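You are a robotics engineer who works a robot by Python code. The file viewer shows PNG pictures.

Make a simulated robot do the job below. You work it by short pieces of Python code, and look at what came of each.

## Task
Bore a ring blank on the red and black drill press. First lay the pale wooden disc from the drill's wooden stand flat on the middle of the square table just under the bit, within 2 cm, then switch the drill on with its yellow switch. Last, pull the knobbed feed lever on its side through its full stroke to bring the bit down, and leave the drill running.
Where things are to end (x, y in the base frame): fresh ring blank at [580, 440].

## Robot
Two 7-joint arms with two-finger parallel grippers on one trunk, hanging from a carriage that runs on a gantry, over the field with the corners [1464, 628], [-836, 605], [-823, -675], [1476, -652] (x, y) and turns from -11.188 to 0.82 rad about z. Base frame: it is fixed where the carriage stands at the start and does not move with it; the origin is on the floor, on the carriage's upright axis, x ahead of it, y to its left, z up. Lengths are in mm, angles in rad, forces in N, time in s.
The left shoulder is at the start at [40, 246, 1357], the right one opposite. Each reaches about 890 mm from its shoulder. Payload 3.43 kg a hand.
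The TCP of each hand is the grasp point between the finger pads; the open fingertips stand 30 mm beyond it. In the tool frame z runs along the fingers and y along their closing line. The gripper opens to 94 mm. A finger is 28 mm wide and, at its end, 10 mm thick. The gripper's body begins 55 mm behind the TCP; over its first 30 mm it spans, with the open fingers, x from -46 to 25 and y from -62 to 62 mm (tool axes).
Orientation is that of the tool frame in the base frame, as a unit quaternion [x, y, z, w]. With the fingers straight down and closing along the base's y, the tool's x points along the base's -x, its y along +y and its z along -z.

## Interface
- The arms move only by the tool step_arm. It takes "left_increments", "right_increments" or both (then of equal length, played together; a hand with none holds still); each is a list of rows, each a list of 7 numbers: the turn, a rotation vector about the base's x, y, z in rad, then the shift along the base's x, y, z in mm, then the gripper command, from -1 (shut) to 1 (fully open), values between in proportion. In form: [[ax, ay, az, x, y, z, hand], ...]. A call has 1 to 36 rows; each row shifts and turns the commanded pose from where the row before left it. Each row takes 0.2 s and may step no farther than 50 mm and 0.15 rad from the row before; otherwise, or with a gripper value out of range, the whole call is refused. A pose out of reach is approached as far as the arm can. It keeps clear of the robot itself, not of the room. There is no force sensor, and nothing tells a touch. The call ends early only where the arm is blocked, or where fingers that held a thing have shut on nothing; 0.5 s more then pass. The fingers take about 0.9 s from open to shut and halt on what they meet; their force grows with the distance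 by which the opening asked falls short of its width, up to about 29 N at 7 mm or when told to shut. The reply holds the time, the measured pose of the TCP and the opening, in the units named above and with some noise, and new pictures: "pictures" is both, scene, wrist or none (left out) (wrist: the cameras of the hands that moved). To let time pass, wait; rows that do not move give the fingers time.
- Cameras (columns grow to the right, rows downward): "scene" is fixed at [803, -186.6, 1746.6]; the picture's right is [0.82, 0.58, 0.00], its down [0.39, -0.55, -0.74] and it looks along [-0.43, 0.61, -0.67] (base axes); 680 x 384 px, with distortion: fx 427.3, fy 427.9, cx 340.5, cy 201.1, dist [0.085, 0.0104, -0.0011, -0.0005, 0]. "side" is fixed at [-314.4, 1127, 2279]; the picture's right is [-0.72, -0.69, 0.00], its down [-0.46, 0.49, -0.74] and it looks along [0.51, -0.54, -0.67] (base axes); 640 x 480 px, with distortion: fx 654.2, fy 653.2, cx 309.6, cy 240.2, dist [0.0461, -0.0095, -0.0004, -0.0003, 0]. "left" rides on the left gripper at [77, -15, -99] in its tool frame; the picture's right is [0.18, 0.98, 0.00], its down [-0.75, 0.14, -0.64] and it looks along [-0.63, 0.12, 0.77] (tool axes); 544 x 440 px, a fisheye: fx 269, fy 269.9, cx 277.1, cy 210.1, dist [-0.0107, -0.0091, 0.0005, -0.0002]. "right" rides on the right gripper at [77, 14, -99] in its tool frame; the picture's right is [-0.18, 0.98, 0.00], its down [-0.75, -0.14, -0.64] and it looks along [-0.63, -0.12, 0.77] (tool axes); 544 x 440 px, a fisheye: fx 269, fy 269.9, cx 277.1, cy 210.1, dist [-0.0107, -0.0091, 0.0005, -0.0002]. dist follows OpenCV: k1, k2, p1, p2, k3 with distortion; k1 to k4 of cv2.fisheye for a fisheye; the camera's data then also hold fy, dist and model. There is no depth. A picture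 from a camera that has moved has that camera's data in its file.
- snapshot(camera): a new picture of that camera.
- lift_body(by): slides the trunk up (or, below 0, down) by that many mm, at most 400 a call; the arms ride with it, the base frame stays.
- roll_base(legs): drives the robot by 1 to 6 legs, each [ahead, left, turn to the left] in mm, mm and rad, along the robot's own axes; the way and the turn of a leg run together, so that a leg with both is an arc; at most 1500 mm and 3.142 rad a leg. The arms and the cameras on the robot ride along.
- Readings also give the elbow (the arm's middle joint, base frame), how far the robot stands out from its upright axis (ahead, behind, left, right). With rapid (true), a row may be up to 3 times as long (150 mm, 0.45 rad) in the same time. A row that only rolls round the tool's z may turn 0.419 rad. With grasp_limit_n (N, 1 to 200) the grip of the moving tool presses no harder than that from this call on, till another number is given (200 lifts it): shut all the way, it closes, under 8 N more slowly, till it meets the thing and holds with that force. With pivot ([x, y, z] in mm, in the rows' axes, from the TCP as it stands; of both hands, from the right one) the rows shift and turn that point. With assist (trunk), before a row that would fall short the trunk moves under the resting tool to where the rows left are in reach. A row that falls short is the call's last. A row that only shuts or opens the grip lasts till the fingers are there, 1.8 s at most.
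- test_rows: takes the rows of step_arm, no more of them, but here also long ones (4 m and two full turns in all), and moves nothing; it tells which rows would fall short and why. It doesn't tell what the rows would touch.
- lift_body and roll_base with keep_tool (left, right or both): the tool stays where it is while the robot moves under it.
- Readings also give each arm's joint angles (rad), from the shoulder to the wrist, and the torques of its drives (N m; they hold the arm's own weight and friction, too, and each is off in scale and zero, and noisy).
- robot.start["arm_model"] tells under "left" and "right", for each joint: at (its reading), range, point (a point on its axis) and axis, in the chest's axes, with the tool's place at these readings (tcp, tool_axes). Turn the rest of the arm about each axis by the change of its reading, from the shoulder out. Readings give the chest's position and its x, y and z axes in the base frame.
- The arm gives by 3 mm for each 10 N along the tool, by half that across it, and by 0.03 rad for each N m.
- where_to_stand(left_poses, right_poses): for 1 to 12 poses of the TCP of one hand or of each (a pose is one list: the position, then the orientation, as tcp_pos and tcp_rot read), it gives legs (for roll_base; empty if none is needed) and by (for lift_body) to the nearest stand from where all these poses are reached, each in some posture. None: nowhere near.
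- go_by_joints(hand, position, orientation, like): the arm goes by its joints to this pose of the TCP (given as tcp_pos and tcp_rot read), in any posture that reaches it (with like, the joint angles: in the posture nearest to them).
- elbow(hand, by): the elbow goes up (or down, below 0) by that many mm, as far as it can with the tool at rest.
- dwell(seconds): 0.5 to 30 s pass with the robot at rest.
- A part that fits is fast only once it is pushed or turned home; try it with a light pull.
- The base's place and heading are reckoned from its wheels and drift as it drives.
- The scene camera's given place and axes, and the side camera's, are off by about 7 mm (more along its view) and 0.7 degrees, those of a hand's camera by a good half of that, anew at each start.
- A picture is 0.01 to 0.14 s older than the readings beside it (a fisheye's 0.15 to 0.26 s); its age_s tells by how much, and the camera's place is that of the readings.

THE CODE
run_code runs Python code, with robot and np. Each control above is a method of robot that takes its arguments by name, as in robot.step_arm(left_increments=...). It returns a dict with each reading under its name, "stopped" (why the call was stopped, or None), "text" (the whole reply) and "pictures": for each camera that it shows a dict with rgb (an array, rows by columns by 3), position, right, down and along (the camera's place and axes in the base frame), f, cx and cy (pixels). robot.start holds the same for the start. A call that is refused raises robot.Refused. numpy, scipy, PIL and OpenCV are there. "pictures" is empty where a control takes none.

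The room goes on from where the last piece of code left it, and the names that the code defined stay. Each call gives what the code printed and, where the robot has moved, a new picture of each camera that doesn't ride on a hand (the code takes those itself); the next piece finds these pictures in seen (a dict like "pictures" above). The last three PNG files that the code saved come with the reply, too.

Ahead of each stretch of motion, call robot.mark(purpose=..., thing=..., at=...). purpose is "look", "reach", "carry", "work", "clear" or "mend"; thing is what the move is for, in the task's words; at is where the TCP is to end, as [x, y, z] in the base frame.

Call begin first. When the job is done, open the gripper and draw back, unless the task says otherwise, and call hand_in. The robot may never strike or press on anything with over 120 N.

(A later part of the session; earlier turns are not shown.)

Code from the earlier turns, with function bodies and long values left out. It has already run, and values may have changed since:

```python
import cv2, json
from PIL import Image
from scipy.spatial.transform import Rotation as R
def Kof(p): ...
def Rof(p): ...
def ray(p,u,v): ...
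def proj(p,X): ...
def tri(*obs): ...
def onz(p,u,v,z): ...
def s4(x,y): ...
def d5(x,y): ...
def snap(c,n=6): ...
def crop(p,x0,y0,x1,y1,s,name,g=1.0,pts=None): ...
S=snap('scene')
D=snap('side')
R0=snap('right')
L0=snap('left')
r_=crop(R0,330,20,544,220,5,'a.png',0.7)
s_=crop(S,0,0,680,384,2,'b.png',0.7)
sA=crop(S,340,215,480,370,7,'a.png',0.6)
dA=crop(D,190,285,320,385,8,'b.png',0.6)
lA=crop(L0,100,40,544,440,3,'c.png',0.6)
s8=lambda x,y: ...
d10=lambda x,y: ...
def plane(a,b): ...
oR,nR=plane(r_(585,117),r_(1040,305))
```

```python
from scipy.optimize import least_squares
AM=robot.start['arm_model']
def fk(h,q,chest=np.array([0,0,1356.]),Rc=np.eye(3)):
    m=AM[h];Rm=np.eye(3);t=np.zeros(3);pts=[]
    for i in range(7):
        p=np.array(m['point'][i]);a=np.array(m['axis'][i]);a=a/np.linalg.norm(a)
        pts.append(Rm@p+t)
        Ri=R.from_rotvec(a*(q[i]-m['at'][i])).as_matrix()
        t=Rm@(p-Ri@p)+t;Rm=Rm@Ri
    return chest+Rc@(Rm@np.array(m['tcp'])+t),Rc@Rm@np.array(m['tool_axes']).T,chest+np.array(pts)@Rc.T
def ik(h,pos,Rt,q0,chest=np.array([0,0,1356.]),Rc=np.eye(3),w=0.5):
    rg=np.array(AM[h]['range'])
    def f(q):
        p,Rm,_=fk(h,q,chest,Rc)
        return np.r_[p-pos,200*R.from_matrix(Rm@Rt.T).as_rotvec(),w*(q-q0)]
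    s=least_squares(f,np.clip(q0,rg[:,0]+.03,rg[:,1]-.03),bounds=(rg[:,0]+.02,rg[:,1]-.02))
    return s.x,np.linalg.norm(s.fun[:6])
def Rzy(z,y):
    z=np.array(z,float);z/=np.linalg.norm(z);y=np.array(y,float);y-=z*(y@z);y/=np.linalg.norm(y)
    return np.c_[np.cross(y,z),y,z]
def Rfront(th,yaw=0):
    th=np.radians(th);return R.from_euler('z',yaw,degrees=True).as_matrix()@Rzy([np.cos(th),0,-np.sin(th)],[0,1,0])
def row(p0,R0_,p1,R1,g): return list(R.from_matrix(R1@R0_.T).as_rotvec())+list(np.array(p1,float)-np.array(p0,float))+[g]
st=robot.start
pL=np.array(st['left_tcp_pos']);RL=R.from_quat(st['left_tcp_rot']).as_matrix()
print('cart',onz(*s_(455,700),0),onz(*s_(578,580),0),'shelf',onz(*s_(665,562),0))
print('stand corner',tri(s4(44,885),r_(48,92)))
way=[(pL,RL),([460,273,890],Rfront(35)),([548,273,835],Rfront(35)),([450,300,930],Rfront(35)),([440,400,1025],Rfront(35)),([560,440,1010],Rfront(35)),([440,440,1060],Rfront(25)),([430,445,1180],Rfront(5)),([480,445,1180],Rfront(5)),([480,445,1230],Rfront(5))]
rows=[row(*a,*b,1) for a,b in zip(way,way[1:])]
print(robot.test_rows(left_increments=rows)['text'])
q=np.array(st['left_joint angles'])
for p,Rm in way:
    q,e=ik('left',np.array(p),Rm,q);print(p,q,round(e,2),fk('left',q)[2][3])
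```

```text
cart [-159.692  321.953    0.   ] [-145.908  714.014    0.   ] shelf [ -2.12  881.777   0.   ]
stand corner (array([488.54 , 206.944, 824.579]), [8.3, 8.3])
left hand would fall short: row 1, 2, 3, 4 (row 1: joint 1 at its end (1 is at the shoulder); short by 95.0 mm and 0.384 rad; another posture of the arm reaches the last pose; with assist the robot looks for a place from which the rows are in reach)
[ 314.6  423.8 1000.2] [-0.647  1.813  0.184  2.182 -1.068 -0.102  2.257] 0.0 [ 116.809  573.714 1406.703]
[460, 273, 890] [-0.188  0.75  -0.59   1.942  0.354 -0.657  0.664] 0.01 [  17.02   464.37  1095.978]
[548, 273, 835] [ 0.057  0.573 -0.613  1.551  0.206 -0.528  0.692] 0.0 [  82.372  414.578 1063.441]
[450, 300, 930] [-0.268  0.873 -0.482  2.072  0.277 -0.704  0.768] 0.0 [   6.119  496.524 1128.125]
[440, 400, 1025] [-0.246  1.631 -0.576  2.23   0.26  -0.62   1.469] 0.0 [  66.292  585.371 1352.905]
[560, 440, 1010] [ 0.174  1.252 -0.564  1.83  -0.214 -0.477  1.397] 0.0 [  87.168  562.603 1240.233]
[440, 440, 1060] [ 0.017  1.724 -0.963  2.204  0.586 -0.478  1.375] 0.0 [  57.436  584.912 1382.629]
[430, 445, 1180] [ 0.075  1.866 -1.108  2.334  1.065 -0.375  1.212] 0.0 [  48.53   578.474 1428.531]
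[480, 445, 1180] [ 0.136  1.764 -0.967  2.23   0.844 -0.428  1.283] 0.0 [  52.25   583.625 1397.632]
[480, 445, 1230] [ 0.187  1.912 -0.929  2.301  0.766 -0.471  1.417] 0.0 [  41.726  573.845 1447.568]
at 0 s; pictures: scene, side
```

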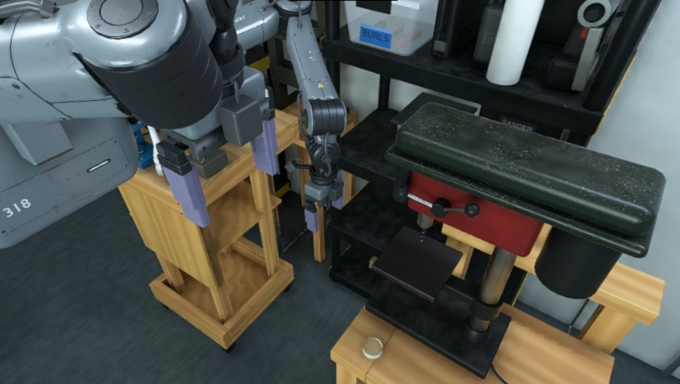

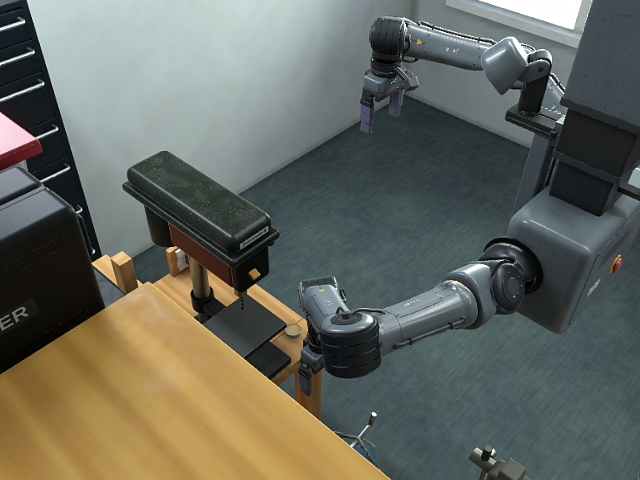

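```python
from scipy.spatial.transform import Slerp
def test(way,h='left'):
    rows=[row(*a,*b,1) for a,b in zip(way,way[1:])]
    return robot.test_rows(**{h+'_increments':rows})['text']
rest=way[2:]
for mid in [([380,320,900],Rfront(80)),([390,300,900],Rfront(65)),([400,340,900],Rfront(75)),([430,330,930],Rfront(80)),([360,330,880],Rfront(70))]:
    print(mid[0],test([way[0],mid,way[1]]+rest))
def sim(way,h='left',q=None,n=10,chest=np.array([0,0,1356.]),Rc=np.eye(3)):
    for a,b in zip(way,way[1:]):
        sl=Slerp([0,1],R.from_matrix([a[1],b[1]]))
        for t in np.linspace(0,1,n+1)[1:]:
            q,e=ik(h,np.array(a[0])*(1-t)+np.array(b[0])*t,sl(t).as_matrix(),q,chest,Rc)
        print(np.array(b[0]),q,round(e,2),fk(h,q,chest,Rc)[2][3])
    return q
q=sim(way,q=np.array(st['left_joint angles']))
```

```text
[380, 320, 900] left hand would fall short: row 1, 2, 3, 4, 5 (row 1: joint 1, 2 at its end (1 is at the shoulder); short by 15.0 mm and 0.017 rad; another posture of the arm reaches the last pose; with assist the robot looks for a place from which the rows are in reach)
[390, 300, 900] left hand would fall short: row 1, 2, 3, 4, 5 (row 1: joint 1, 2 at its end (1 is at the shoulder); short by 31.0 mm and 0.07 rad; another posture of the arm reaches the last pose; with assist the robot looks for a place from which the rows are in reach)
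[400, 340, 900] left hand would fall short: row 1, 2, 3, 4, 5 (row 1: joint 1, 2 at its end (1 is at the shoulder); short by 11.0 mm and 0.017 rad; another posture of the arm reaches the last pose; with assist the robot looks for a place from which the rows are in reach)
[430, 330, 930] left hand would fall short: row 2, 3, 4, 5 (row 2: joint 1, 2 at its end (1 is at the shoulder); short by 63.0 mm and 0.646 rad; another posture of the arm reaches the last pose; with assist the robot looks for a place from which the rows are in reach)
[360, 330, 880] left hand would fall short: row 1, 2, 3, 4, 5 (row 1: joint 1 at its end (1 is at the shoulder); short by 34.0 mm and 0.07 rad; another posture of the arm reaches the last pose; with assist the robot looks for a place from which the rows are in reach)
[460 273 890] [-1.132  2.546  0.071  2.148  0.182 -0.755  2.41 ] 94.77 [ 308.158  434.525 1447.438]
[548 273 835] [-1.132  2.546  0.128  1.966  0.099 -0.532  2.467] 151.6 [ 308.972  433.076 1448.016]
[450 300 930] [-1.132  2.546  0.01   2.178  0.297 -0.857  2.338] 57.8 [ 307.211  436.122 1446.904]
[ 440  400 1025] [-0.896  2.145 -0.272  2.215  0.683 -0.694  1.733] 0.0 [ 197.028  535.166 1443.047]
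[ 560  440 1010] [-1.07   2.271  0.007  1.822  0.395 -0.524  2.118] 0.0 [ 246.725  505.06  1433.408]
[ 440  440 1060] [-0.801  2.072 -0.453  2.182  0.966 -0.575  1.544] 0.0 [ 167.715  549.96  1440.592]
[ 430  445 1180] [-0.575  2.075 -0.71   2.313  1.41  -0.455  1.27 ] 0.0 [ 139.206  552.635 1465.515]
[ 480  445 1180] [-0.622  2.079 -0.512  2.203  1.235 -0.54   1.405] 0.0 [ 150.496  549.573 1463.205]
[ 480  445 1230] [-0.457  2.254 -0.651  2.275  1.22  -0.576  1.546] 0.0 [ 150.239  520.849 1523.788]
at 0 s; pictures: scene, side
```

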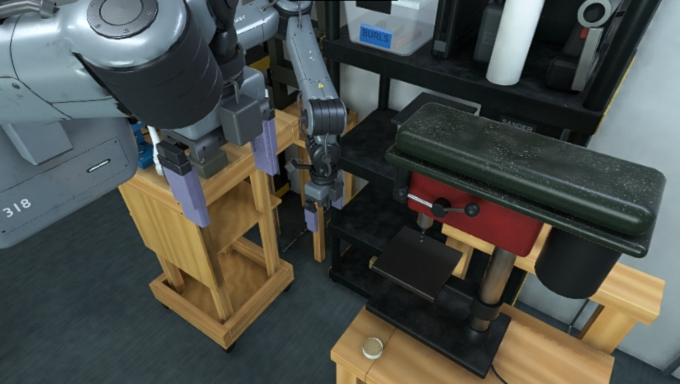

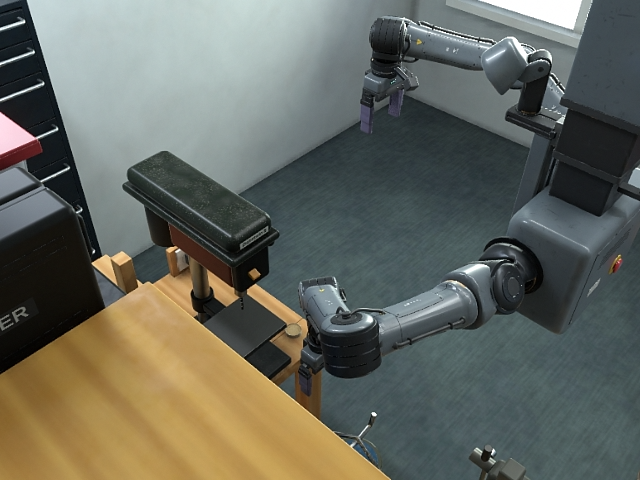

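```python
q0=np.array(st['left_joint angles'])
pre=np.array([450,273,900.])
for seed in ([-0.188,0.75,-0.59,1.942,0.354,-0.657,0.664],[-0.4,1.0,-0.5,1.942,0.354,-0.657,0.9],[-0.1,0.4,-0.3,1.942,0.2,-0.657,0.3]):
    q1,e=ik('left',pre,Rfront(35),np.array(seed));print(q1,e)
    for t in np.linspace(0,1,6):
        p,Rm,pts=fk('left',q0*(1-t)+q1*t);print('  ',p,Rm[:,2],pts[3],p+Rm@[77,-15,-99])
    q=sim([(pre,Rfront(35))]+way[2:],q=q1)
hub=np.array([621,345,1213.])
def lev(a,yaw=90,off=0):
    a_=np.radians(a)
    p=hub+73*np.array([-np.cos(a_),0,np.sin(a_)])
    return p,R.from_euler('y',a+off,degrees=True).as_matrix()@Rfront(0,yaw)
for off in (90,-90,0):
    print('off',off)
    w2=[way[-1],([430,400,1230],Rfront(0,10)),([470,290,1234],R.from_euler('y',0,degrees=True).as_matrix()@Rfront(0,50)@R.from_euler('z',off/2,degrees=True).as_matrix()),(lev(17)[0]-[0,60,0],lev(17,90,off)[1])]+[lev(a,90,off) for a in range(17,-180,-30)]
    sim(w2,q=q)
```

```text
[-0.218  0.774 -0.584  1.993  0.375 -0.676  0.657] 9.80913880556815e-05
   [315.091 425.06  999.388] [ 0.     0.001 -1.   ] [ 116.926  573.713 1406.53 ] [ 238.068  409.936 1098.351]
   [350.664 397.569 963.832] [ 0.253 -0.171 -0.952] [  73.144  584.727 1349.934] [ 249.999  404.193 1039.844]
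   [387.926 371.787 941.212] [ 0.494 -0.236 -0.837] [  39.031  579.207 1286.419] [270.827 384.452 986.845]
   [419.337 346.595 925.608] [ 0.678 -0.202 -0.707] [  16.866  557.447 1220.623] [294.562 353.651 943.953]
   [440.444 316.13  912.192] [ 0.786 -0.106 -0.61 ] [   7.553  520.607 1157.543] [314.195 312.122 912.595]
   [450. 273. 900.] [ 0.819 -0.    -0.574] [  10.557  470.636 1102.033] [324.739 258.    893.709]
[548 273 835] [ 0.059  0.575 -0.616  1.551  0.208 -0.529  0.695] 0.0 [  82.764  415.098 1063.797]
[450 300 930] [-0.265  0.878 -0.487  2.072  0.279 -0.705  0.771] 0.0 [   7.007  497.373 1128.929]
[ 440  400 1025] [-0.817  1.31   0.194  2.232  0.007 -0.608  1.31 ] 0.0 [   1.449  575.022 1277.735]
[ 560  440 1010] [-0.013  1.089 -0.239  1.825 -0.337 -0.505  1.249] 0.0 [  68.31   542.959 1192.082]
[ 440  440 1060] [-0.902  1.055  0.408  2.217  0.004 -0.423  1.1  ] 0.0 [ -64.795  547.035 1236.621]
[ 430  445 1180] [-0.972  0.877  0.617  2.362  0.124 -0.268  0.985] 0.0 [-112.944  518.276 1220.657]
[ 480  445 1180] [-0.788  1.024  0.464  2.254  0.159 -0.333  1.029] 0.0 [ -56.662  542.801 1220.281]
[ 480  445 1230] [-0.823  1.042  0.659  2.318  0.004 -0.401  1.159] 0.0 [ -56.407  548.284 1232.77 ]
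[-0.196  0.798 -0.62   1.992  0.392 -0.681  0.679] 0.0010216520861354075
   [315.091 425.06  999.388] [ 0.     0.001 -1.   ] [ 116.926  573.713 1406.53 ] [ 238.068  409.936 1098.351]
   [350.774 398.383 963.84 ] [ 0.253 -0.168 -0.953] [  73.928  584.671 1351.281] [ 250.118  404.507 1039.906]
   [388.04  372.975 941.051] [ 0.493 -0.231 -0.839] [  40.847  579.724 1288.94 ] [270.964 384.945 986.93 ]
   [419.42  347.638 925.296] [ 0.677 -0.198 -0.709] [  19.913  559.137 1224.076] [294.667 354.083 944.008]
   [440.506 316.655 911.919] [ 0.784 -0.104 -0.611] [  11.968  523.989 1161.617] [314.27  312.301 912.623]
   [450. 273. 900.] [ 0.819 -0.    -0.574] [  16.413  476.105 1106.351] [324.738 258.001 893.71 ]
[548 273 835] [ 0.073  0.593 -0.647  1.551  0.217 -0.532  0.721] 0.0 [  86.338  419.675 1067.042]
[450 300 930] [-0.242  0.906 -0.527  2.071  0.298 -0.708  0.795] 0.0 [  13.305  503.096 1134.575]
[ 440  400 1025] [-0.531  1.685 -0.328  2.229  0.308 -0.625  1.499] 0.0 [  80.069  583.893 1365.724]
[ 560  440 1010] [ 0.035  1.154 -0.34   1.827 -0.29  -0.493  1.306] 0.0 [  74.664  551.655 1210.286]
[ 440  440 1060] [-0.422  1.816 -0.615  2.199  0.701 -0.503  1.428] 0.0 [  89.894  579.186 1404.666]
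[ 430  445 1180] [-0.303  1.954 -0.848  2.325  1.229 -0.41   1.242] 0.0 [  91.04   569.191 1449.861]
[ 480  445 1180] [-0.308  1.876 -0.64   2.221  0.998 -0.467  1.334] 0.0 [  89.322  574.971 1428.215]
[ 480  445 1230] [-0.209  2.073 -0.709  2.29   0.991 -0.517  1.485] 0.0 [  93.428  552.941 1493.088]
[-0.375  0.46  -0.247  1.999  0.171 -0.634  0.399] 0.0005433925667922506
   [315.091 425.06  999.388] [ 0.     0.001 -1.   ] [ 116.926  573.713 1406.53 ] [ 238.068  409.936 1098.351]
   [349.499 389.721 964.104] [ 0.255 -0.205 -0.945] [  62.109  584.908 1333.109] [ 248.496  401.423 1039.047]
   [386.897 360.452 943.606] [ 0.505 -0.284 -0.815] [  15.791  570.035 1254.606] [269.323 379.669 985.581]
   [418.7   336.861 929.63 ] [ 0.696 -0.241 -0.676] [ -18.349  530.233 1178.077] [293.694 349.092 943.005]
   [439.909 311.363 915.471] [ 0.801 -0.124 -0.585] [ -38.34   468.572 1110.746] [313.65  309.891 912.098]
   [450. 273. 900.] [ 0.819  0.    -0.574] [ -44.047  389.816 1059.273] [324.739 258.    893.709]
[548 273 835] [-0.059  0.352 -0.302  1.555  0.092 -0.499  0.41 ] 0.0 [  51.03   354.366 1033.641]
[450 300 930] [-0.408  0.518 -0.142  2.075  0.052 -0.68   0.502] 0.0 [ -49.312  410.048 1071.547]
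[ 440  400 1025] [-0.561  0.767  0.314  2.225 -0.441 -0.643  1.03 ] 0.0 [ -61.071  488.18  1139.284]
[ 560  440 1010] [-0.074  0.799  0.064  1.813 -0.526 -0.578  1.004] 0.0 [  53.873  490.35  1119.496]
[ 440  440 1060] [-0.642  0.687  0.471  2.212 -0.373 -0.445  0.92 ] 0.0 [ -88.971  472.068 1136.716]
[ 430  445 1180] [-0.683  0.579  0.647  2.361 -0.267 -0.273  0.883] 0.0 [-113.029  447.384 1128.312]
[ 480  445 1180] [-0.505  0.666  0.513  2.252 -0.246 -0.338  0.873] 0.0 [ -60.5    467.515 1117.978]
[ 480  445 1230] [-0.489  0.753  0.613  2.314 -0.347 -0.416  1.037] 0.0 [ -47.73   491.056 1136.72 ]
off 90
[ 430  400 1230] [ 0.193 -0.381  1.084  2.493 -1.193 -0.612  0.432] 8.75 [ 116.698  145.732 1040.154]
[ 470  290 1234] [ 0.17  -0.143 -0.531  2.226  1.446 -0.093 -1.657] 0.0 [ 122.94   182.115 1032.347]
[ 551.19   285.    1234.343] [ 0.517 -0.381 -0.158  1.55   1.446  0.381 -2.471] 60.96 [ 221.277  115.479 1099.51 ]
[ 551.19   345.    1234.343] [ 0.612 -0.381  0.001  1.5    1.446  0.381 -2.46 ] 32.52 [ 246.311  120.09  1116.693]
[ 549.871  345.    1196.579] [ 0.567 -0.381  0.018  1.456  1.446  0.382 -1.844] 32.76 [ 235.36   120.58  1107.424]
[ 567.611  345.    1163.214] [ 0.602 -0.381  0.077  1.307  1.446  0.39  -1.197] 33.38 [ 244.269  122.299 1113.805]
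[ 599.657  345.    1143.19 ] [ 0.728 -0.381  0.189  1.064  1.446  0.428 -0.539] 33.72 [ 273.505  125.524 1140.017]
[ 637.421  345.    1141.871] [ 1.283 -0.381  1.289  0.456  1.349  1.303  0.178] 0.0 [ 354.645  147.958 1271.842]
[ 670.786  345.    1159.611] [ 1.338 -0.372  1.448  0.456  0.954  1.43   0.318] 0.0 [ 358.932  152.105 1284.14 ]
[ 690.81   345.    1191.657] [ 1.379 -0.381  1.479  0.479  0.732  1.442  0.588] 0.0 [ 360.562  148.975 1296.644]
off -90
[ 430  400 1230] [ 0.193 -0.381  1.084  2.493 -1.193 -0.612  0.432] 8.75 [ 116.698  145.732 1040.154]
[ 470  290 1234] [ 0.17  -0.143 -0.53   2.226  1.446 -0.093 -0.086] 0.0 [ 122.972  182.088 1032.36 ]
[ 551.19   285.    1234.343] [ 0.517 -0.381 -0.158  1.55   1.446  0.381  0.671] 60.97 [ 221.312  115.478 1099.535]
[ 551.19   345.    1234.343] [ 0.612 -0.381  0.001  1.5    1.446  0.381  0.681] 32.52 [ 246.347  120.09  1116.724]
[ 549.871  345.    1196.579] [ 0.567 -0.381  0.018  1.456  1.446  0.382  1.297] 32.76 [ 235.37   120.579 1107.432]
[ 567.611  345.    1163.214] [ 0.602 -0.381  0.077  1.308  1.446  0.39   1.944] 33.38 [ 244.244  122.295 1113.786]
[ 599.657  345.    1143.19 ] [ 0.727 -0.381  0.189  1.065  1.446  0.428  2.602] 33.71 [ 273.444  125.517 1139.956]
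[ 637.421  345.    1141.871] [ 0.808 -0.381  0.207  1.009  1.446  0.357  2.982] 49.16 [ 290.183  126.038 1159.264]
[ 670.786  345.    1159.611] [ 0.736 -0.381  0.177  1.271  1.245  0.231  2.982] 118.0 [ 275.245  125.186 1142.105]
[ 690.81   345.    1191.657] [ 0.745 -0.381  0.146  1.472  1.204  0.057  2.982] 190.32 [ 277.149  124.288 1144.734]
off 0
[ 430  400 1230] [ 0.193 -0.381  1.084  2.493 -1.193 -0.612  0.432] 8.75 [ 116.698  145.732 1040.154]
[ 470  290 1234] [ 0.17  -0.143 -0.53   2.226  1.446 -0.093 -0.872] 0.0 [ 122.96   182.098 1032.355]
[ 551.19   285.    1234.343] [ 0.517 -0.381 -0.158  1.55   1.446  0.381 -0.9  ] 60.97 [ 221.31   115.48  1099.533]
[ 551.19   345.    1234.343] [ 0.612 -0.381  0.001  1.5    1.446  0.381 -0.89 ] 32.52 [ 246.346  120.091 1116.722]
[ 549.871  345.    1196.579] [ 0.567 -0.381  0.018  1.456  1.446  0.382 -0.274] 32.76 [ 235.39   120.581 1107.448]
[ 567.611  345.    1163.214] [ 0.602 -0.381  0.077  1.307  1.446  0.39   0.374] 33.39 [ 244.282  122.298 1113.816]
[ 599.657  345.    1143.19 ] [ 0.727 -0.381  0.189  1.065  1.446  0.428  1.032] 33.72 [ 273.488  125.521 1140.001]
[ 637.421  345.    1141.871] [ 1.283 -0.381  1.289  0.456  1.35   1.303  1.749] 0.0 [ 354.644  147.955 1271.844]
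[ 670.786  345.    1159.611] [ 1.338 -0.372  1.448  0.456  0.955  1.43   1.889] 0.0 [ 358.927  152.083 1284.146]
[ 690.81   345.    1191.657] [ 1.379 -0.381  1.478  0.479  0.732  1.442  2.16 ] 0.0 [ 360.563  148.974 1296.652]
at 0 s; pictures: none, as the robot has not moved
```

```python
robot.mark(purpose='reach',thing='pale wooden disc',at=[548,273,835])
r=robot.go_by_joints(hand='left',position=list(pre),orientation=list(R.from_matrix(Rfront(35)).as_quat()),like=[-0.218,0.774,-0.584,1.993,0.375,-0.676,0.657])
print(r['text'])
L1=snap('left');S1=snap('scene');D1=snap('side')
l1=crop(L1,0,0,544,440,2,'a.png',0.7)
```

```text
clock: 2.9
left_tcp_pos: [448.5, 274.0, 898.1]
left_tcp_rot: [-0.002, 0.887, -0.001, 0.461]
left_width: 93.8
left_joint angles: [-0.236, 0.754, -0.557, 1.991, 0.361, -0.672, 0.644]
left_joint torques: [4.91, 7.45, 5.11, 9.2, 1.07, 0.63, 0.09]
left_elbow: [5.1, 465.4, 1097.7]
right_tcp_pos: [497.6, 30.4, 1463.9]
right_tcp_rot: [0.001, 1.0, 0.0, 0.0]
right_width: 94.0
right_joint angles: [2.349, -0.124, -2.393, 0.808, 1.426, 2.009, -1.087]
right_joint torques: [20.49, 5.01, 5.39, -6.5, 0.15, -0.25, -0.16]
right_elbow: [295.3, -184.0, 1572.9]
trunk travel left (down, up): [-590.0, 191.0]
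robot x, y, heading: [-2.1, -5.0, -0.0]
stands out: [588.0, 94.0, 550.0, 310.0]
chest position: [-0.2, -0.6, 1355.7]
chest axes: [[1.0, 0.0, 0.0], [0.0, 1.0, -0.0001], [0.0, 0.0001, 1.0]]
at 3 s; pictures: scene, side, a.png
```

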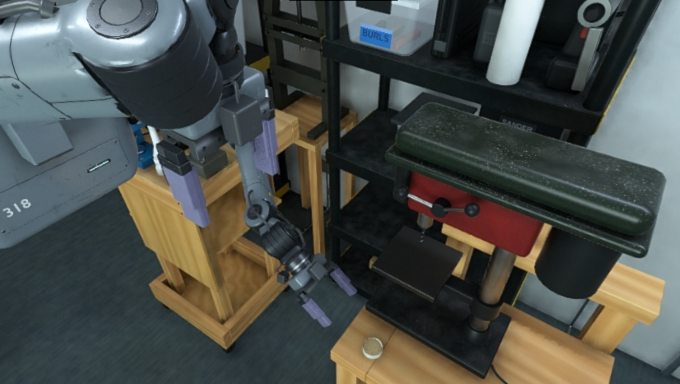

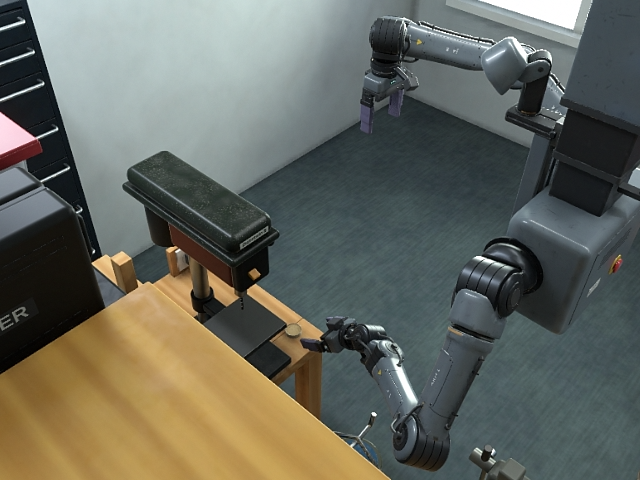

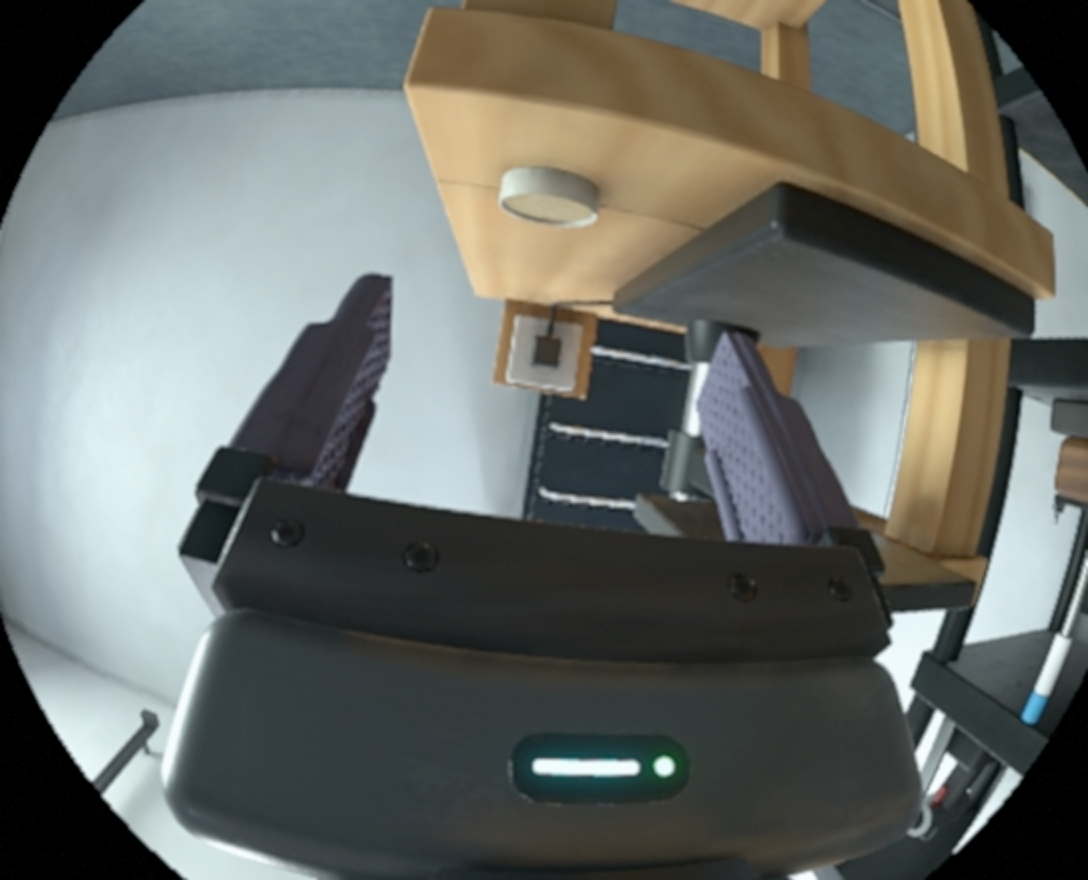

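```python
lB=crop(L1,170,20,420,210,5,'a.png',0.7)
sB=crop(S1,290,260,400,370,9,'b.png',0.7)
dB=crop(D1,265,300,355,375,11,'c.png',0.6)
def pose(r,h='left'): return np.array(r[h+'_tcp_pos']),R.from_quat(r[h+'_tcp_rot']).as_matrix()
p1,R1=pose(r)
tips=np.array([[x,y,30] for y in (-47,47) for x in (14,-14)],float)
for nm,c,x0,y0,s in (('L',L1,170,20,5),('S',S1,290,260,9),('D',D1,265,300,11)):
    print(nm,(proj(c,p1+tips@R1.T)-[x0,y0]+.5)*s-.5)
```

```text
L [[132.835 566.563]
 [127.515 784.038]
 [974.293 708.208]
 [894.936 899.925]]
S [[310.416 635.944]
 [360.327 618.536]
 [519.546 378.08 ]
 [570.994 356.329]]
D [[719.331 295.291]
 [673.811 202.802]
 [463.673 509.19 ]
 [415.834 414.88 ]]
at 3 s; pictures: a.png, b.png, c.png
```

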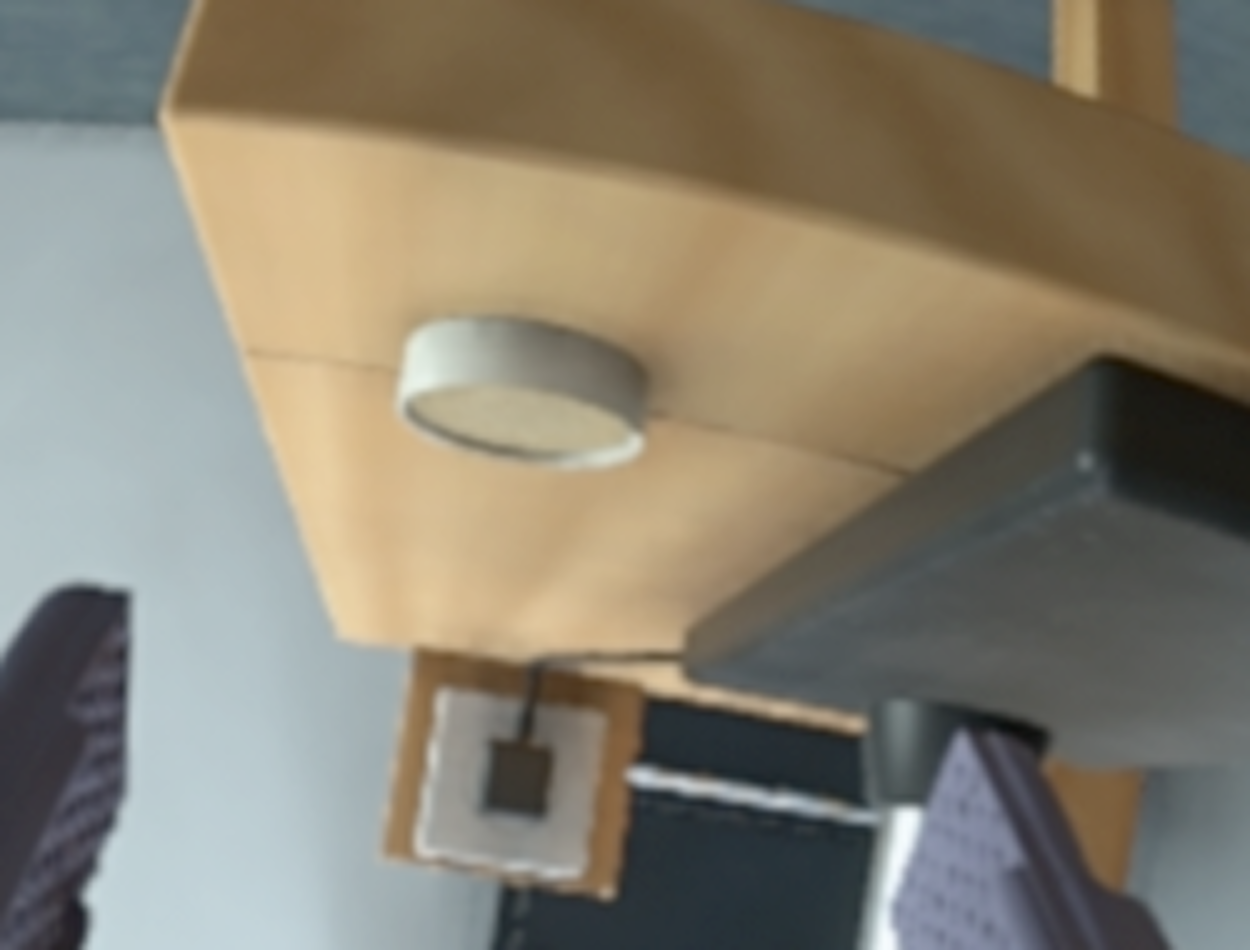

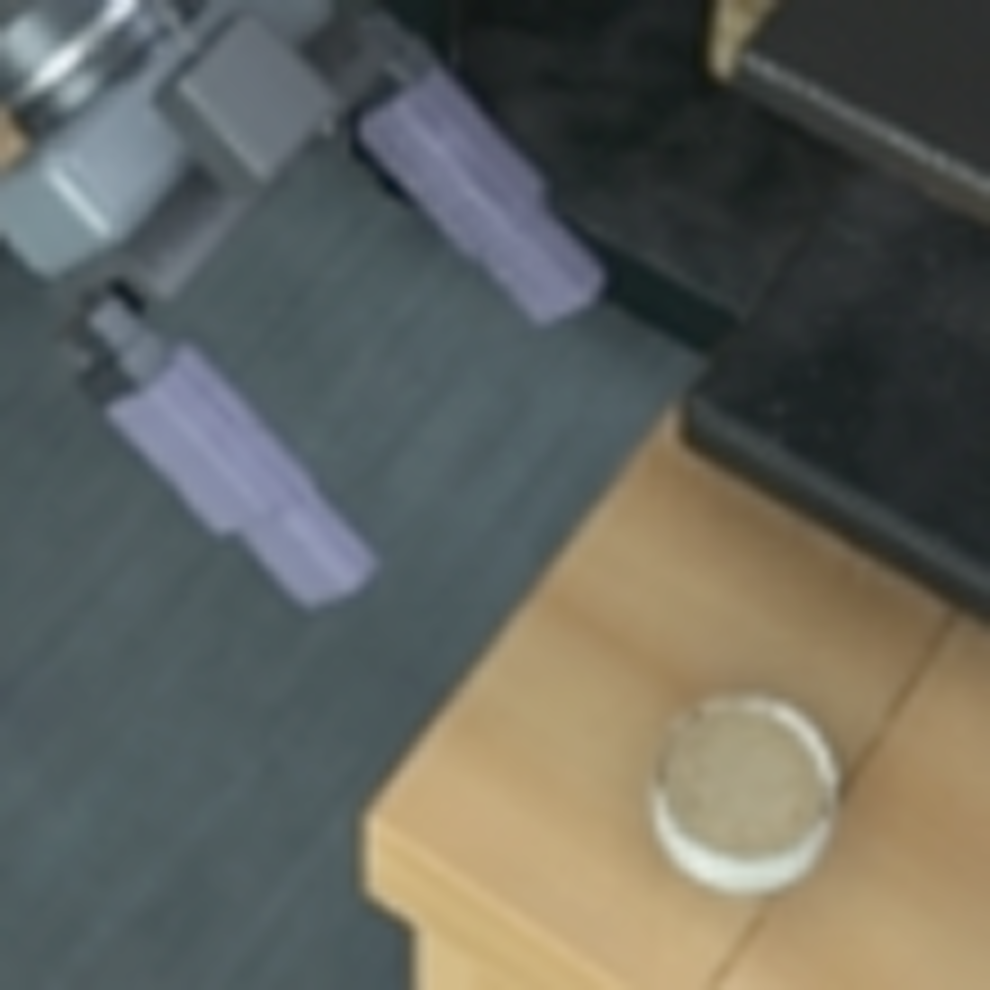

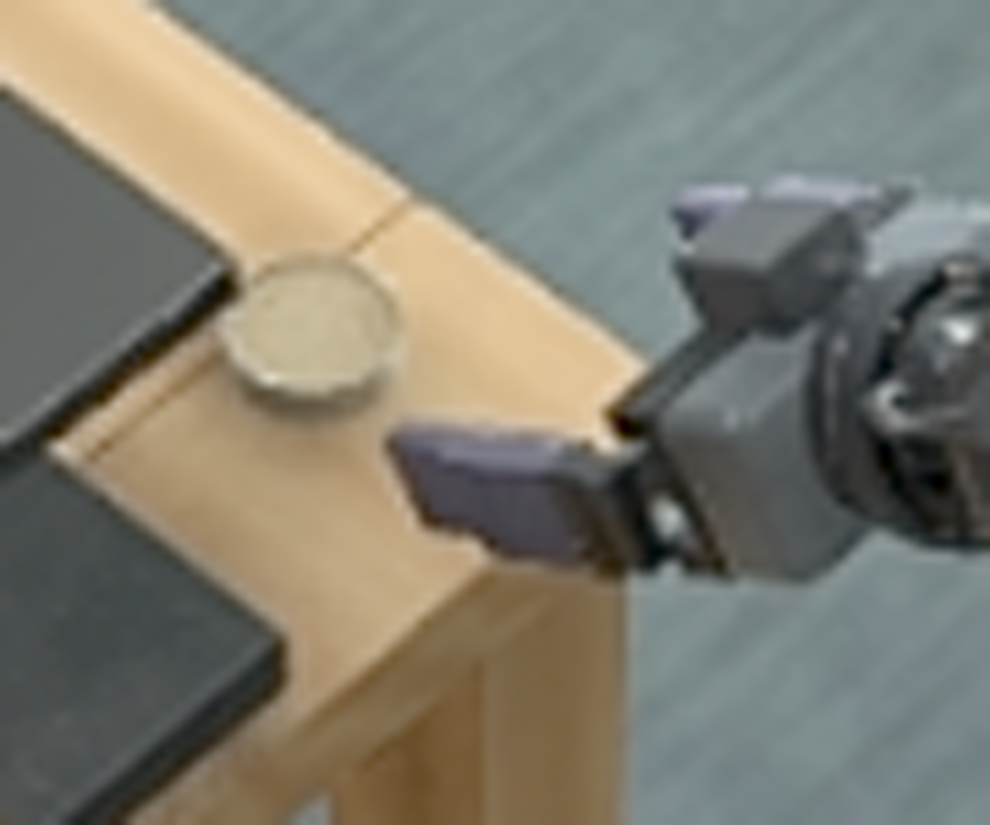

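```python
def tag(p,n): p['name']=n; return p
for p in (S,S1): tag(p,'scene')
for p in (D,D1): tag(p,'side')
for p in (L0,L1): tag(p,'left')
tag(R0,'right')
_snap=snap
def snap(c,n=6): return tag(_snap(c,n),c)
names=['scene','side','left','right']
CAL={n:np.zeros(6) for n in names}
def cal(p,C=None):
    c=(C or CAL)[p['name']];q=dict(p);M=Rof(p)
    q['position']=p['position']+M.T@c[:3]
    q['right'],q['down'],q['along']=R.from_rotvec(c[3:]).as_matrix()@M
    return q
pR,RR=pose(st,'right')
r2=lambda x,y:(R0,(x+.5)/2-.5,(y+.5)/2-.5)
known=[ (p1,R1,(1,-47),lB(130,592),1),(p1,R1,(-1,-47),lB(127,790),1.5),(p1,R1,(1,47),lB(965,730),1),(p1,R1,(-1,47),lB(892,905),1.5),
 (p1,R1,(1,47),sB(540,326),.7),(p1,R1,(-1,47),sB(595,303),.8),(p1,R1,(-1,-47),sB(380,565),.7),
 (p1,R1,(-1,-47),dB(672,210),1),(p1,R1,(-1,47),dB(405,424),1.2),
 (pR,RR,(1,-47),r2(387,343),1.5),(pR,RR,(-1,-47),r2(415,412),1.5),(pR,RR,(1,47),r2(715,285),1.5),(pR,RR,(-1,47),r2(717,360),2),
 (pR,RR,(-1,47),s_(552,351),2),(pR,RR,(-1,-47),s_(420,448),2),
]
free={
 'disc':[sB(746,778),dB(313,322),r_(171,220),lB(522,424)],
 'stand':[sB(366,820),r_(48,92),lB(163,113)],
 'crack0':[dB(412,200),r_(72,258),lB(245,351)],
 'basebot':[sB(682,438),dB(287,682),lB(1103,355),lA(316,503)],
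 'basetop':[sB(686,405),dB(285,640),lB(1095,470)],
 'bit':[sA(568,192),dA(419,198),r_(642,327)],
 'tf-':[sA(229,358),dA(770,312),r_(442,142)],
 'tf+':[sA(452,70),dA(430,575),r_(695,155)],
 'tb-':[sA(660,588),r_(445,443),l1(636,516)],
 'tb+':[sA(860,268),dA(103,312),r_(683,432)],
 'knob':[s8(132,217),r_(779,438)],'knob2':[s8(696,357),r_(754,812)],'hub':[s8(425,367),r_(745,598)],
 'switch':[d10(345,487),r_(958,303)],
}
def bundle(known,free):
    keys=list(free);X0=np.array([tri(*free[k])[0] for k in keys])
    def f(x):
        C={n:x[6*i:6*i+6] for i,n in enumerate(names)};w,l=x[24:26];X=x[26:].reshape(-1,3);res=[]
        for n in names:
            k=1 if n in('scene','side') else .55
            res+=list(C[n][:3]/(np.array([5,5,8])*k))+list(C[n][3:]/(0.009*k))
        res+=[(w-13.5)/1,(l-30)/1]
        for p,Rm,(sx,y),(c,u,v),s in known: res+=list((proj(cal(c,C),p+Rm@[sx*w,y,l])[0]-[u,v])/s)
        for k,Xi in zip(keys,X):
            for c,u,v in free[k]: res+=list((proj(cal(c,C),Xi)[0]-[u,v])/(1.2 if c['name']=='left' else .6))
        d=dict(zip(keys,X))
        zs=np.array([d[k][2] for k in('tf-','tf+','tb-','tb+')]);res+=list((zs-zs.mean())/.7)
        zs=np.array([d[k][2] for k in('stand','crack0','basebot')]);res+=list((zs-zs.mean())/1)
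        return np.array(res)
    s=least_squares(f,np.r_[np.zeros(24),13.5,30,X0.ravel()],loss='soft_l1',x_scale='jac')
    for i,n in enumerate(names): CAL[n]=s.x[6*i:6*i+6];print(n,CAL[n][:3],np.degrees(CAL[n][3:]))
    print(s.x[24:26],'rms',np.sqrt(np.mean(s.fun**2)),np.abs(s.fun).max())
    sd=np.sqrt(np.diag(np.linalg.inv(s.jac.T@s.jac)))[26:].reshape(-1,3)
    X=dict(zip(keys,s.x[26:].reshape(-1,3)))
    for k,e in zip(keys,sd): print(k,X[k],e)
    return X
X=bundle(known,free)
def circ(c,rad,n=40): 
    a=np.linspace(0,2*np.pi,n,endpoint=False);return np.array(c)+rad*np.c_[np.cos(a),np.sin(a),0*a]
zs=np.mean([X[k][2] for k in('stand','crack0','basebot')])
crop(cal(L1),235,70,315,125,12,'a.png',0.8,np.r_[circ(X['disc'],24),circ([*X['disc'][:2],zs],24)])
```

```text
scene [-7.    -2.709 -4.079] [ 0.803 -0.075  0.064]
side [-0.403  0.747 -2.855] [-0.069 -0.016  0.357]
left [ 0.464 -1.18  -1.995] [-0.032  0.024  0.07 ]
right [-0.934 -3.289 -2.861] [ 0.137 -0.104 -0.628]
[13.026 29.828] rms 0.5565249176655868 2.2130014159773443
disc [565.897 270.07  813.564] [1.524 1.007 1.36 ]
stand [486.879 210.691 800.129] [1.623 1.059 1.282]
crack0 [585.711 212.8   800.467] [2.022 1.278 1.458]
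basebot [495.317 351.141 802.364] [1.495 1.049 1.43 ]
basetop [495.352 351.049 822.049] [1.547 1.133 1.294]
bit [ 575.653  440.151 1028.845] [1.662 1.68  1.978]
tf- [499.755 360.524 971.928] [1.525 1.555 1.753]
tf+ [497.34  514.028 972.807] [1.926 2.132 1.786]
tb- [654.284 361.355 971.977] [1.577 1.443 1.592]
tb+ [652.61  514.856 972.481] [1.879 1.9   1.719]
knob [ 551.059  352.793 1230.869] [1.445 2.698 2.581]
knob2 [ 679.58   355.058 1255.331] [1.939 2.62  2.331]
hub [ 620.514  367.393 1210.177] [1.655 2.661 2.554]
switch [ 501.852  453.351 1219.87 ] [1.712 1.946 1.947]
at 3 s; pictures: a.png
```

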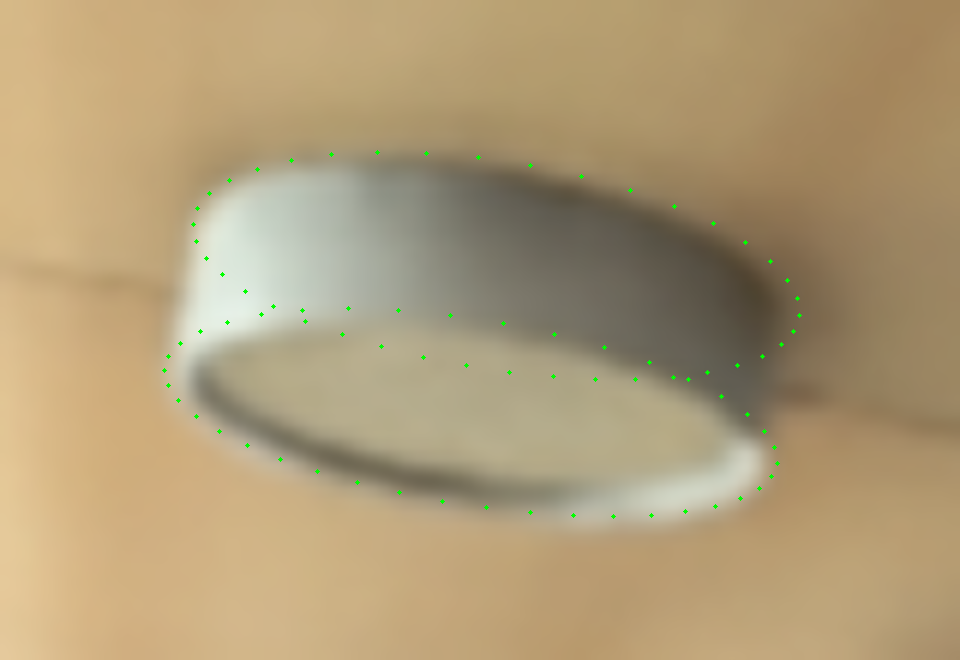

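```python
from scipy.interpolate import PchipInterpolator
def gw(w): return float(np.clip(w/47-1,-1,1))
def path(p0,R0_,g0,wps,vmax=35,amax=0.12,nmin=4):
    Ps=np.array([p0]+[w[0] for w in wps],float);Rs=R.from_matrix([R0_]+[w[1] for w in wps]);G=[g0]+[w[2] for w in wps]
    d=np.maximum(np.linalg.norm(np.diff(Ps,axis=0),axis=1)/vmax,(Rs[1:]*Rs[:-1].inv()).magnitude()/amax)
    s=np.r_[0,np.cumsum(np.maximum(d,1e-3))];fp=PchipInterpolator(s,Ps);fr=Slerp(s,Rs)
    n=max(nmin,int(np.ceil(s[-1]+2.2)))
    v=np.array([min(1,(i+.7)/2,(n-i-.4)/3) for i in range(n)]);t=np.r_[0,np.cumsum(v)]/v.sum()*s[-1];t[-1]=s[-1]
    return [row(fp(a),fr(a).as_matrix(),fp(b),fr(b).as_matrix(),float(np.interp(b,s,G))) for a,b in zip(t,t[1:])]
def show(r,h='left'):
    print('stopped',r['stopped'],'t',r['clock'],'chest',r['chest position'])
    for k in('tcp_pos','tcp_rot','width','joint angles','joint torques','elbow'): print(' ',k,r[h+'_'+k])
rows=path(p1,R1,1,[([520,270,862],Rfront(35),gw(72)),([553,270,831.5],Rfront(35),gw(72))],vmax=28)
print(np.array(rows));t=robot.test_rows(left_increments=rows);print(t['text'])
if 'short' not in t['text']:
    r=robot.step_arm(left_increments=rows);show(r)
    L2=snap('left');S2=snap('scene')
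    lC=crop(cal(L2),150,80,420,280,4,'a.png',0.8,np.r_[circ(X['disc'],23.5),circ([*X['disc'][:2],zs],23.5)])
    crop(S2,320,290,410,380,8,'b.png',0.7)
```

```text
[[  0.     -0.     -0.      8.943  -0.73   -2.964   0.947]
 [  0.001  -0.     -0.001  20.816  -1.573  -8.657   0.817]
 [  0.001  -0.     -0.001  22.935  -1.289 -12.327   0.665]
 [  0.001  -0.     -0.001  21.364  -0.408 -13.971   0.532]
 [  0.      0.      0.     17.057   0.    -14.594   0.532]
 [  0.      0.      0.      9.82    0.    -10.146   0.532]
 [  0.      0.      0.      3.565   0.     -3.941   0.532]]
every row is in reach
stopped None t 4.6 chest [-0.2, -0.5, 1355.7]
  tcp_pos [554.0, 269.3, 833.1]
  tcp_rot [0.004, 0.886, -0.001, 0.464]
  width 71.5
  joint angles [0.061, 0.538, -0.588, 1.525, 0.197, -0.511, 0.654]
  joint torques [11.0, 5.53, 5.26, 8.79, 0.97, 0.57, 0.13]
  elbow [83.8, 403.8, 1056.3]
at 5 s; pictures: scene, side, a.png, b.png
```

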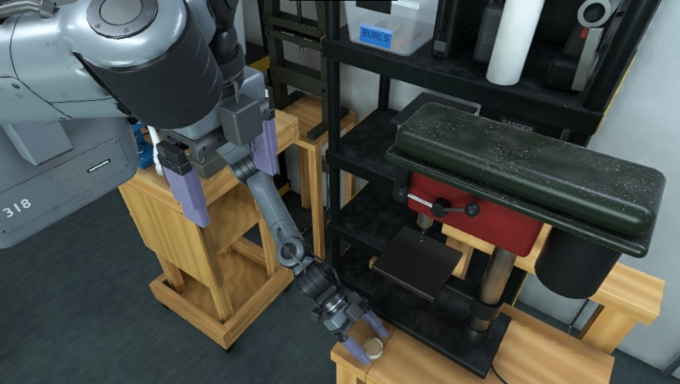

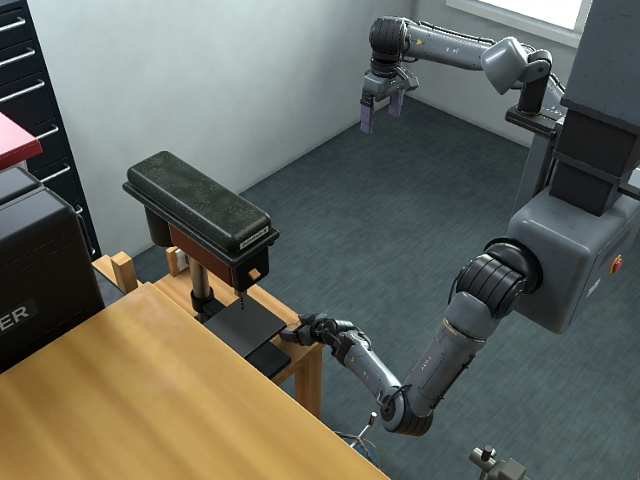

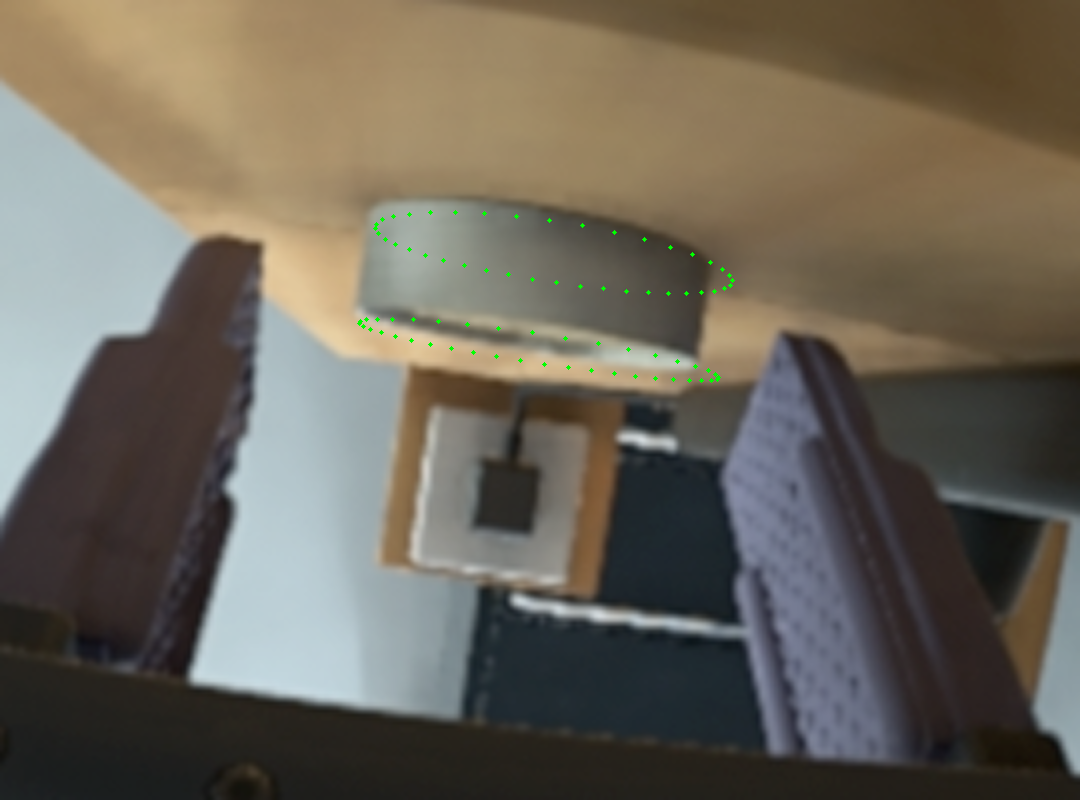

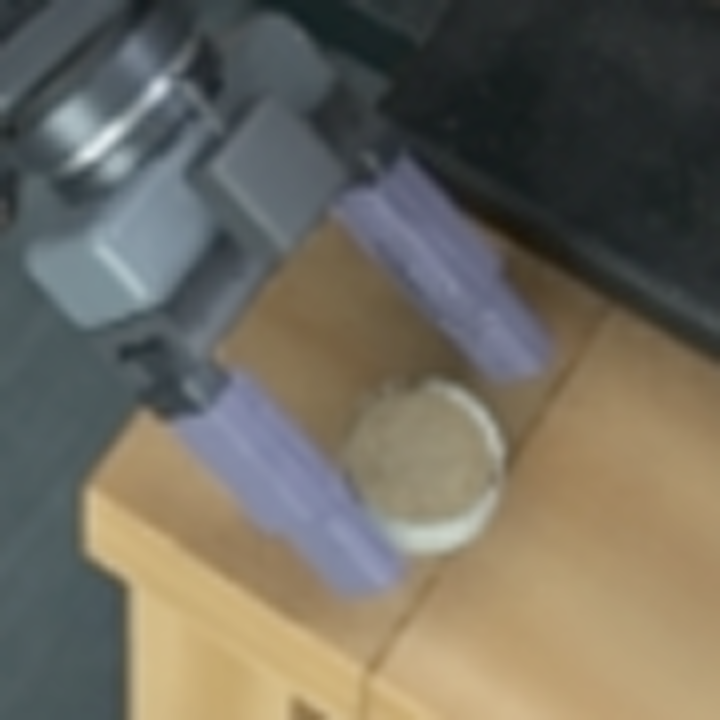

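```python
r=robot.step_arm(left_increments=[[0,0,0,-1,-0.5,-3,gw(60)],[0,0,0,0,0,0,-1]],grasp_limit_n=20);show(r)
L3=snap('left')
crop(cal(L3),150,80,420,280,4,'a.png',0.8)
pg,Rg=pose(r)
```

```text
stopped None t 6.0 chest [-0.2, -0.5, 1355.7]
  tcp_pos [552.5, 268.4, 829.9]
  tcp_rot [0.003, 0.886, 0.0, 0.464]
  width 46.5
  joint angles [0.059, 0.534, -0.592, 1.517, 0.202, -0.504, 0.653]
  joint torques [10.65, 5.61, 5.24, 8.78, 1.07, 0.63, 0.11]
  elbow [81.2, 402.8, 1058.2]
at 6 s; pictures: scene, side, a.png
```

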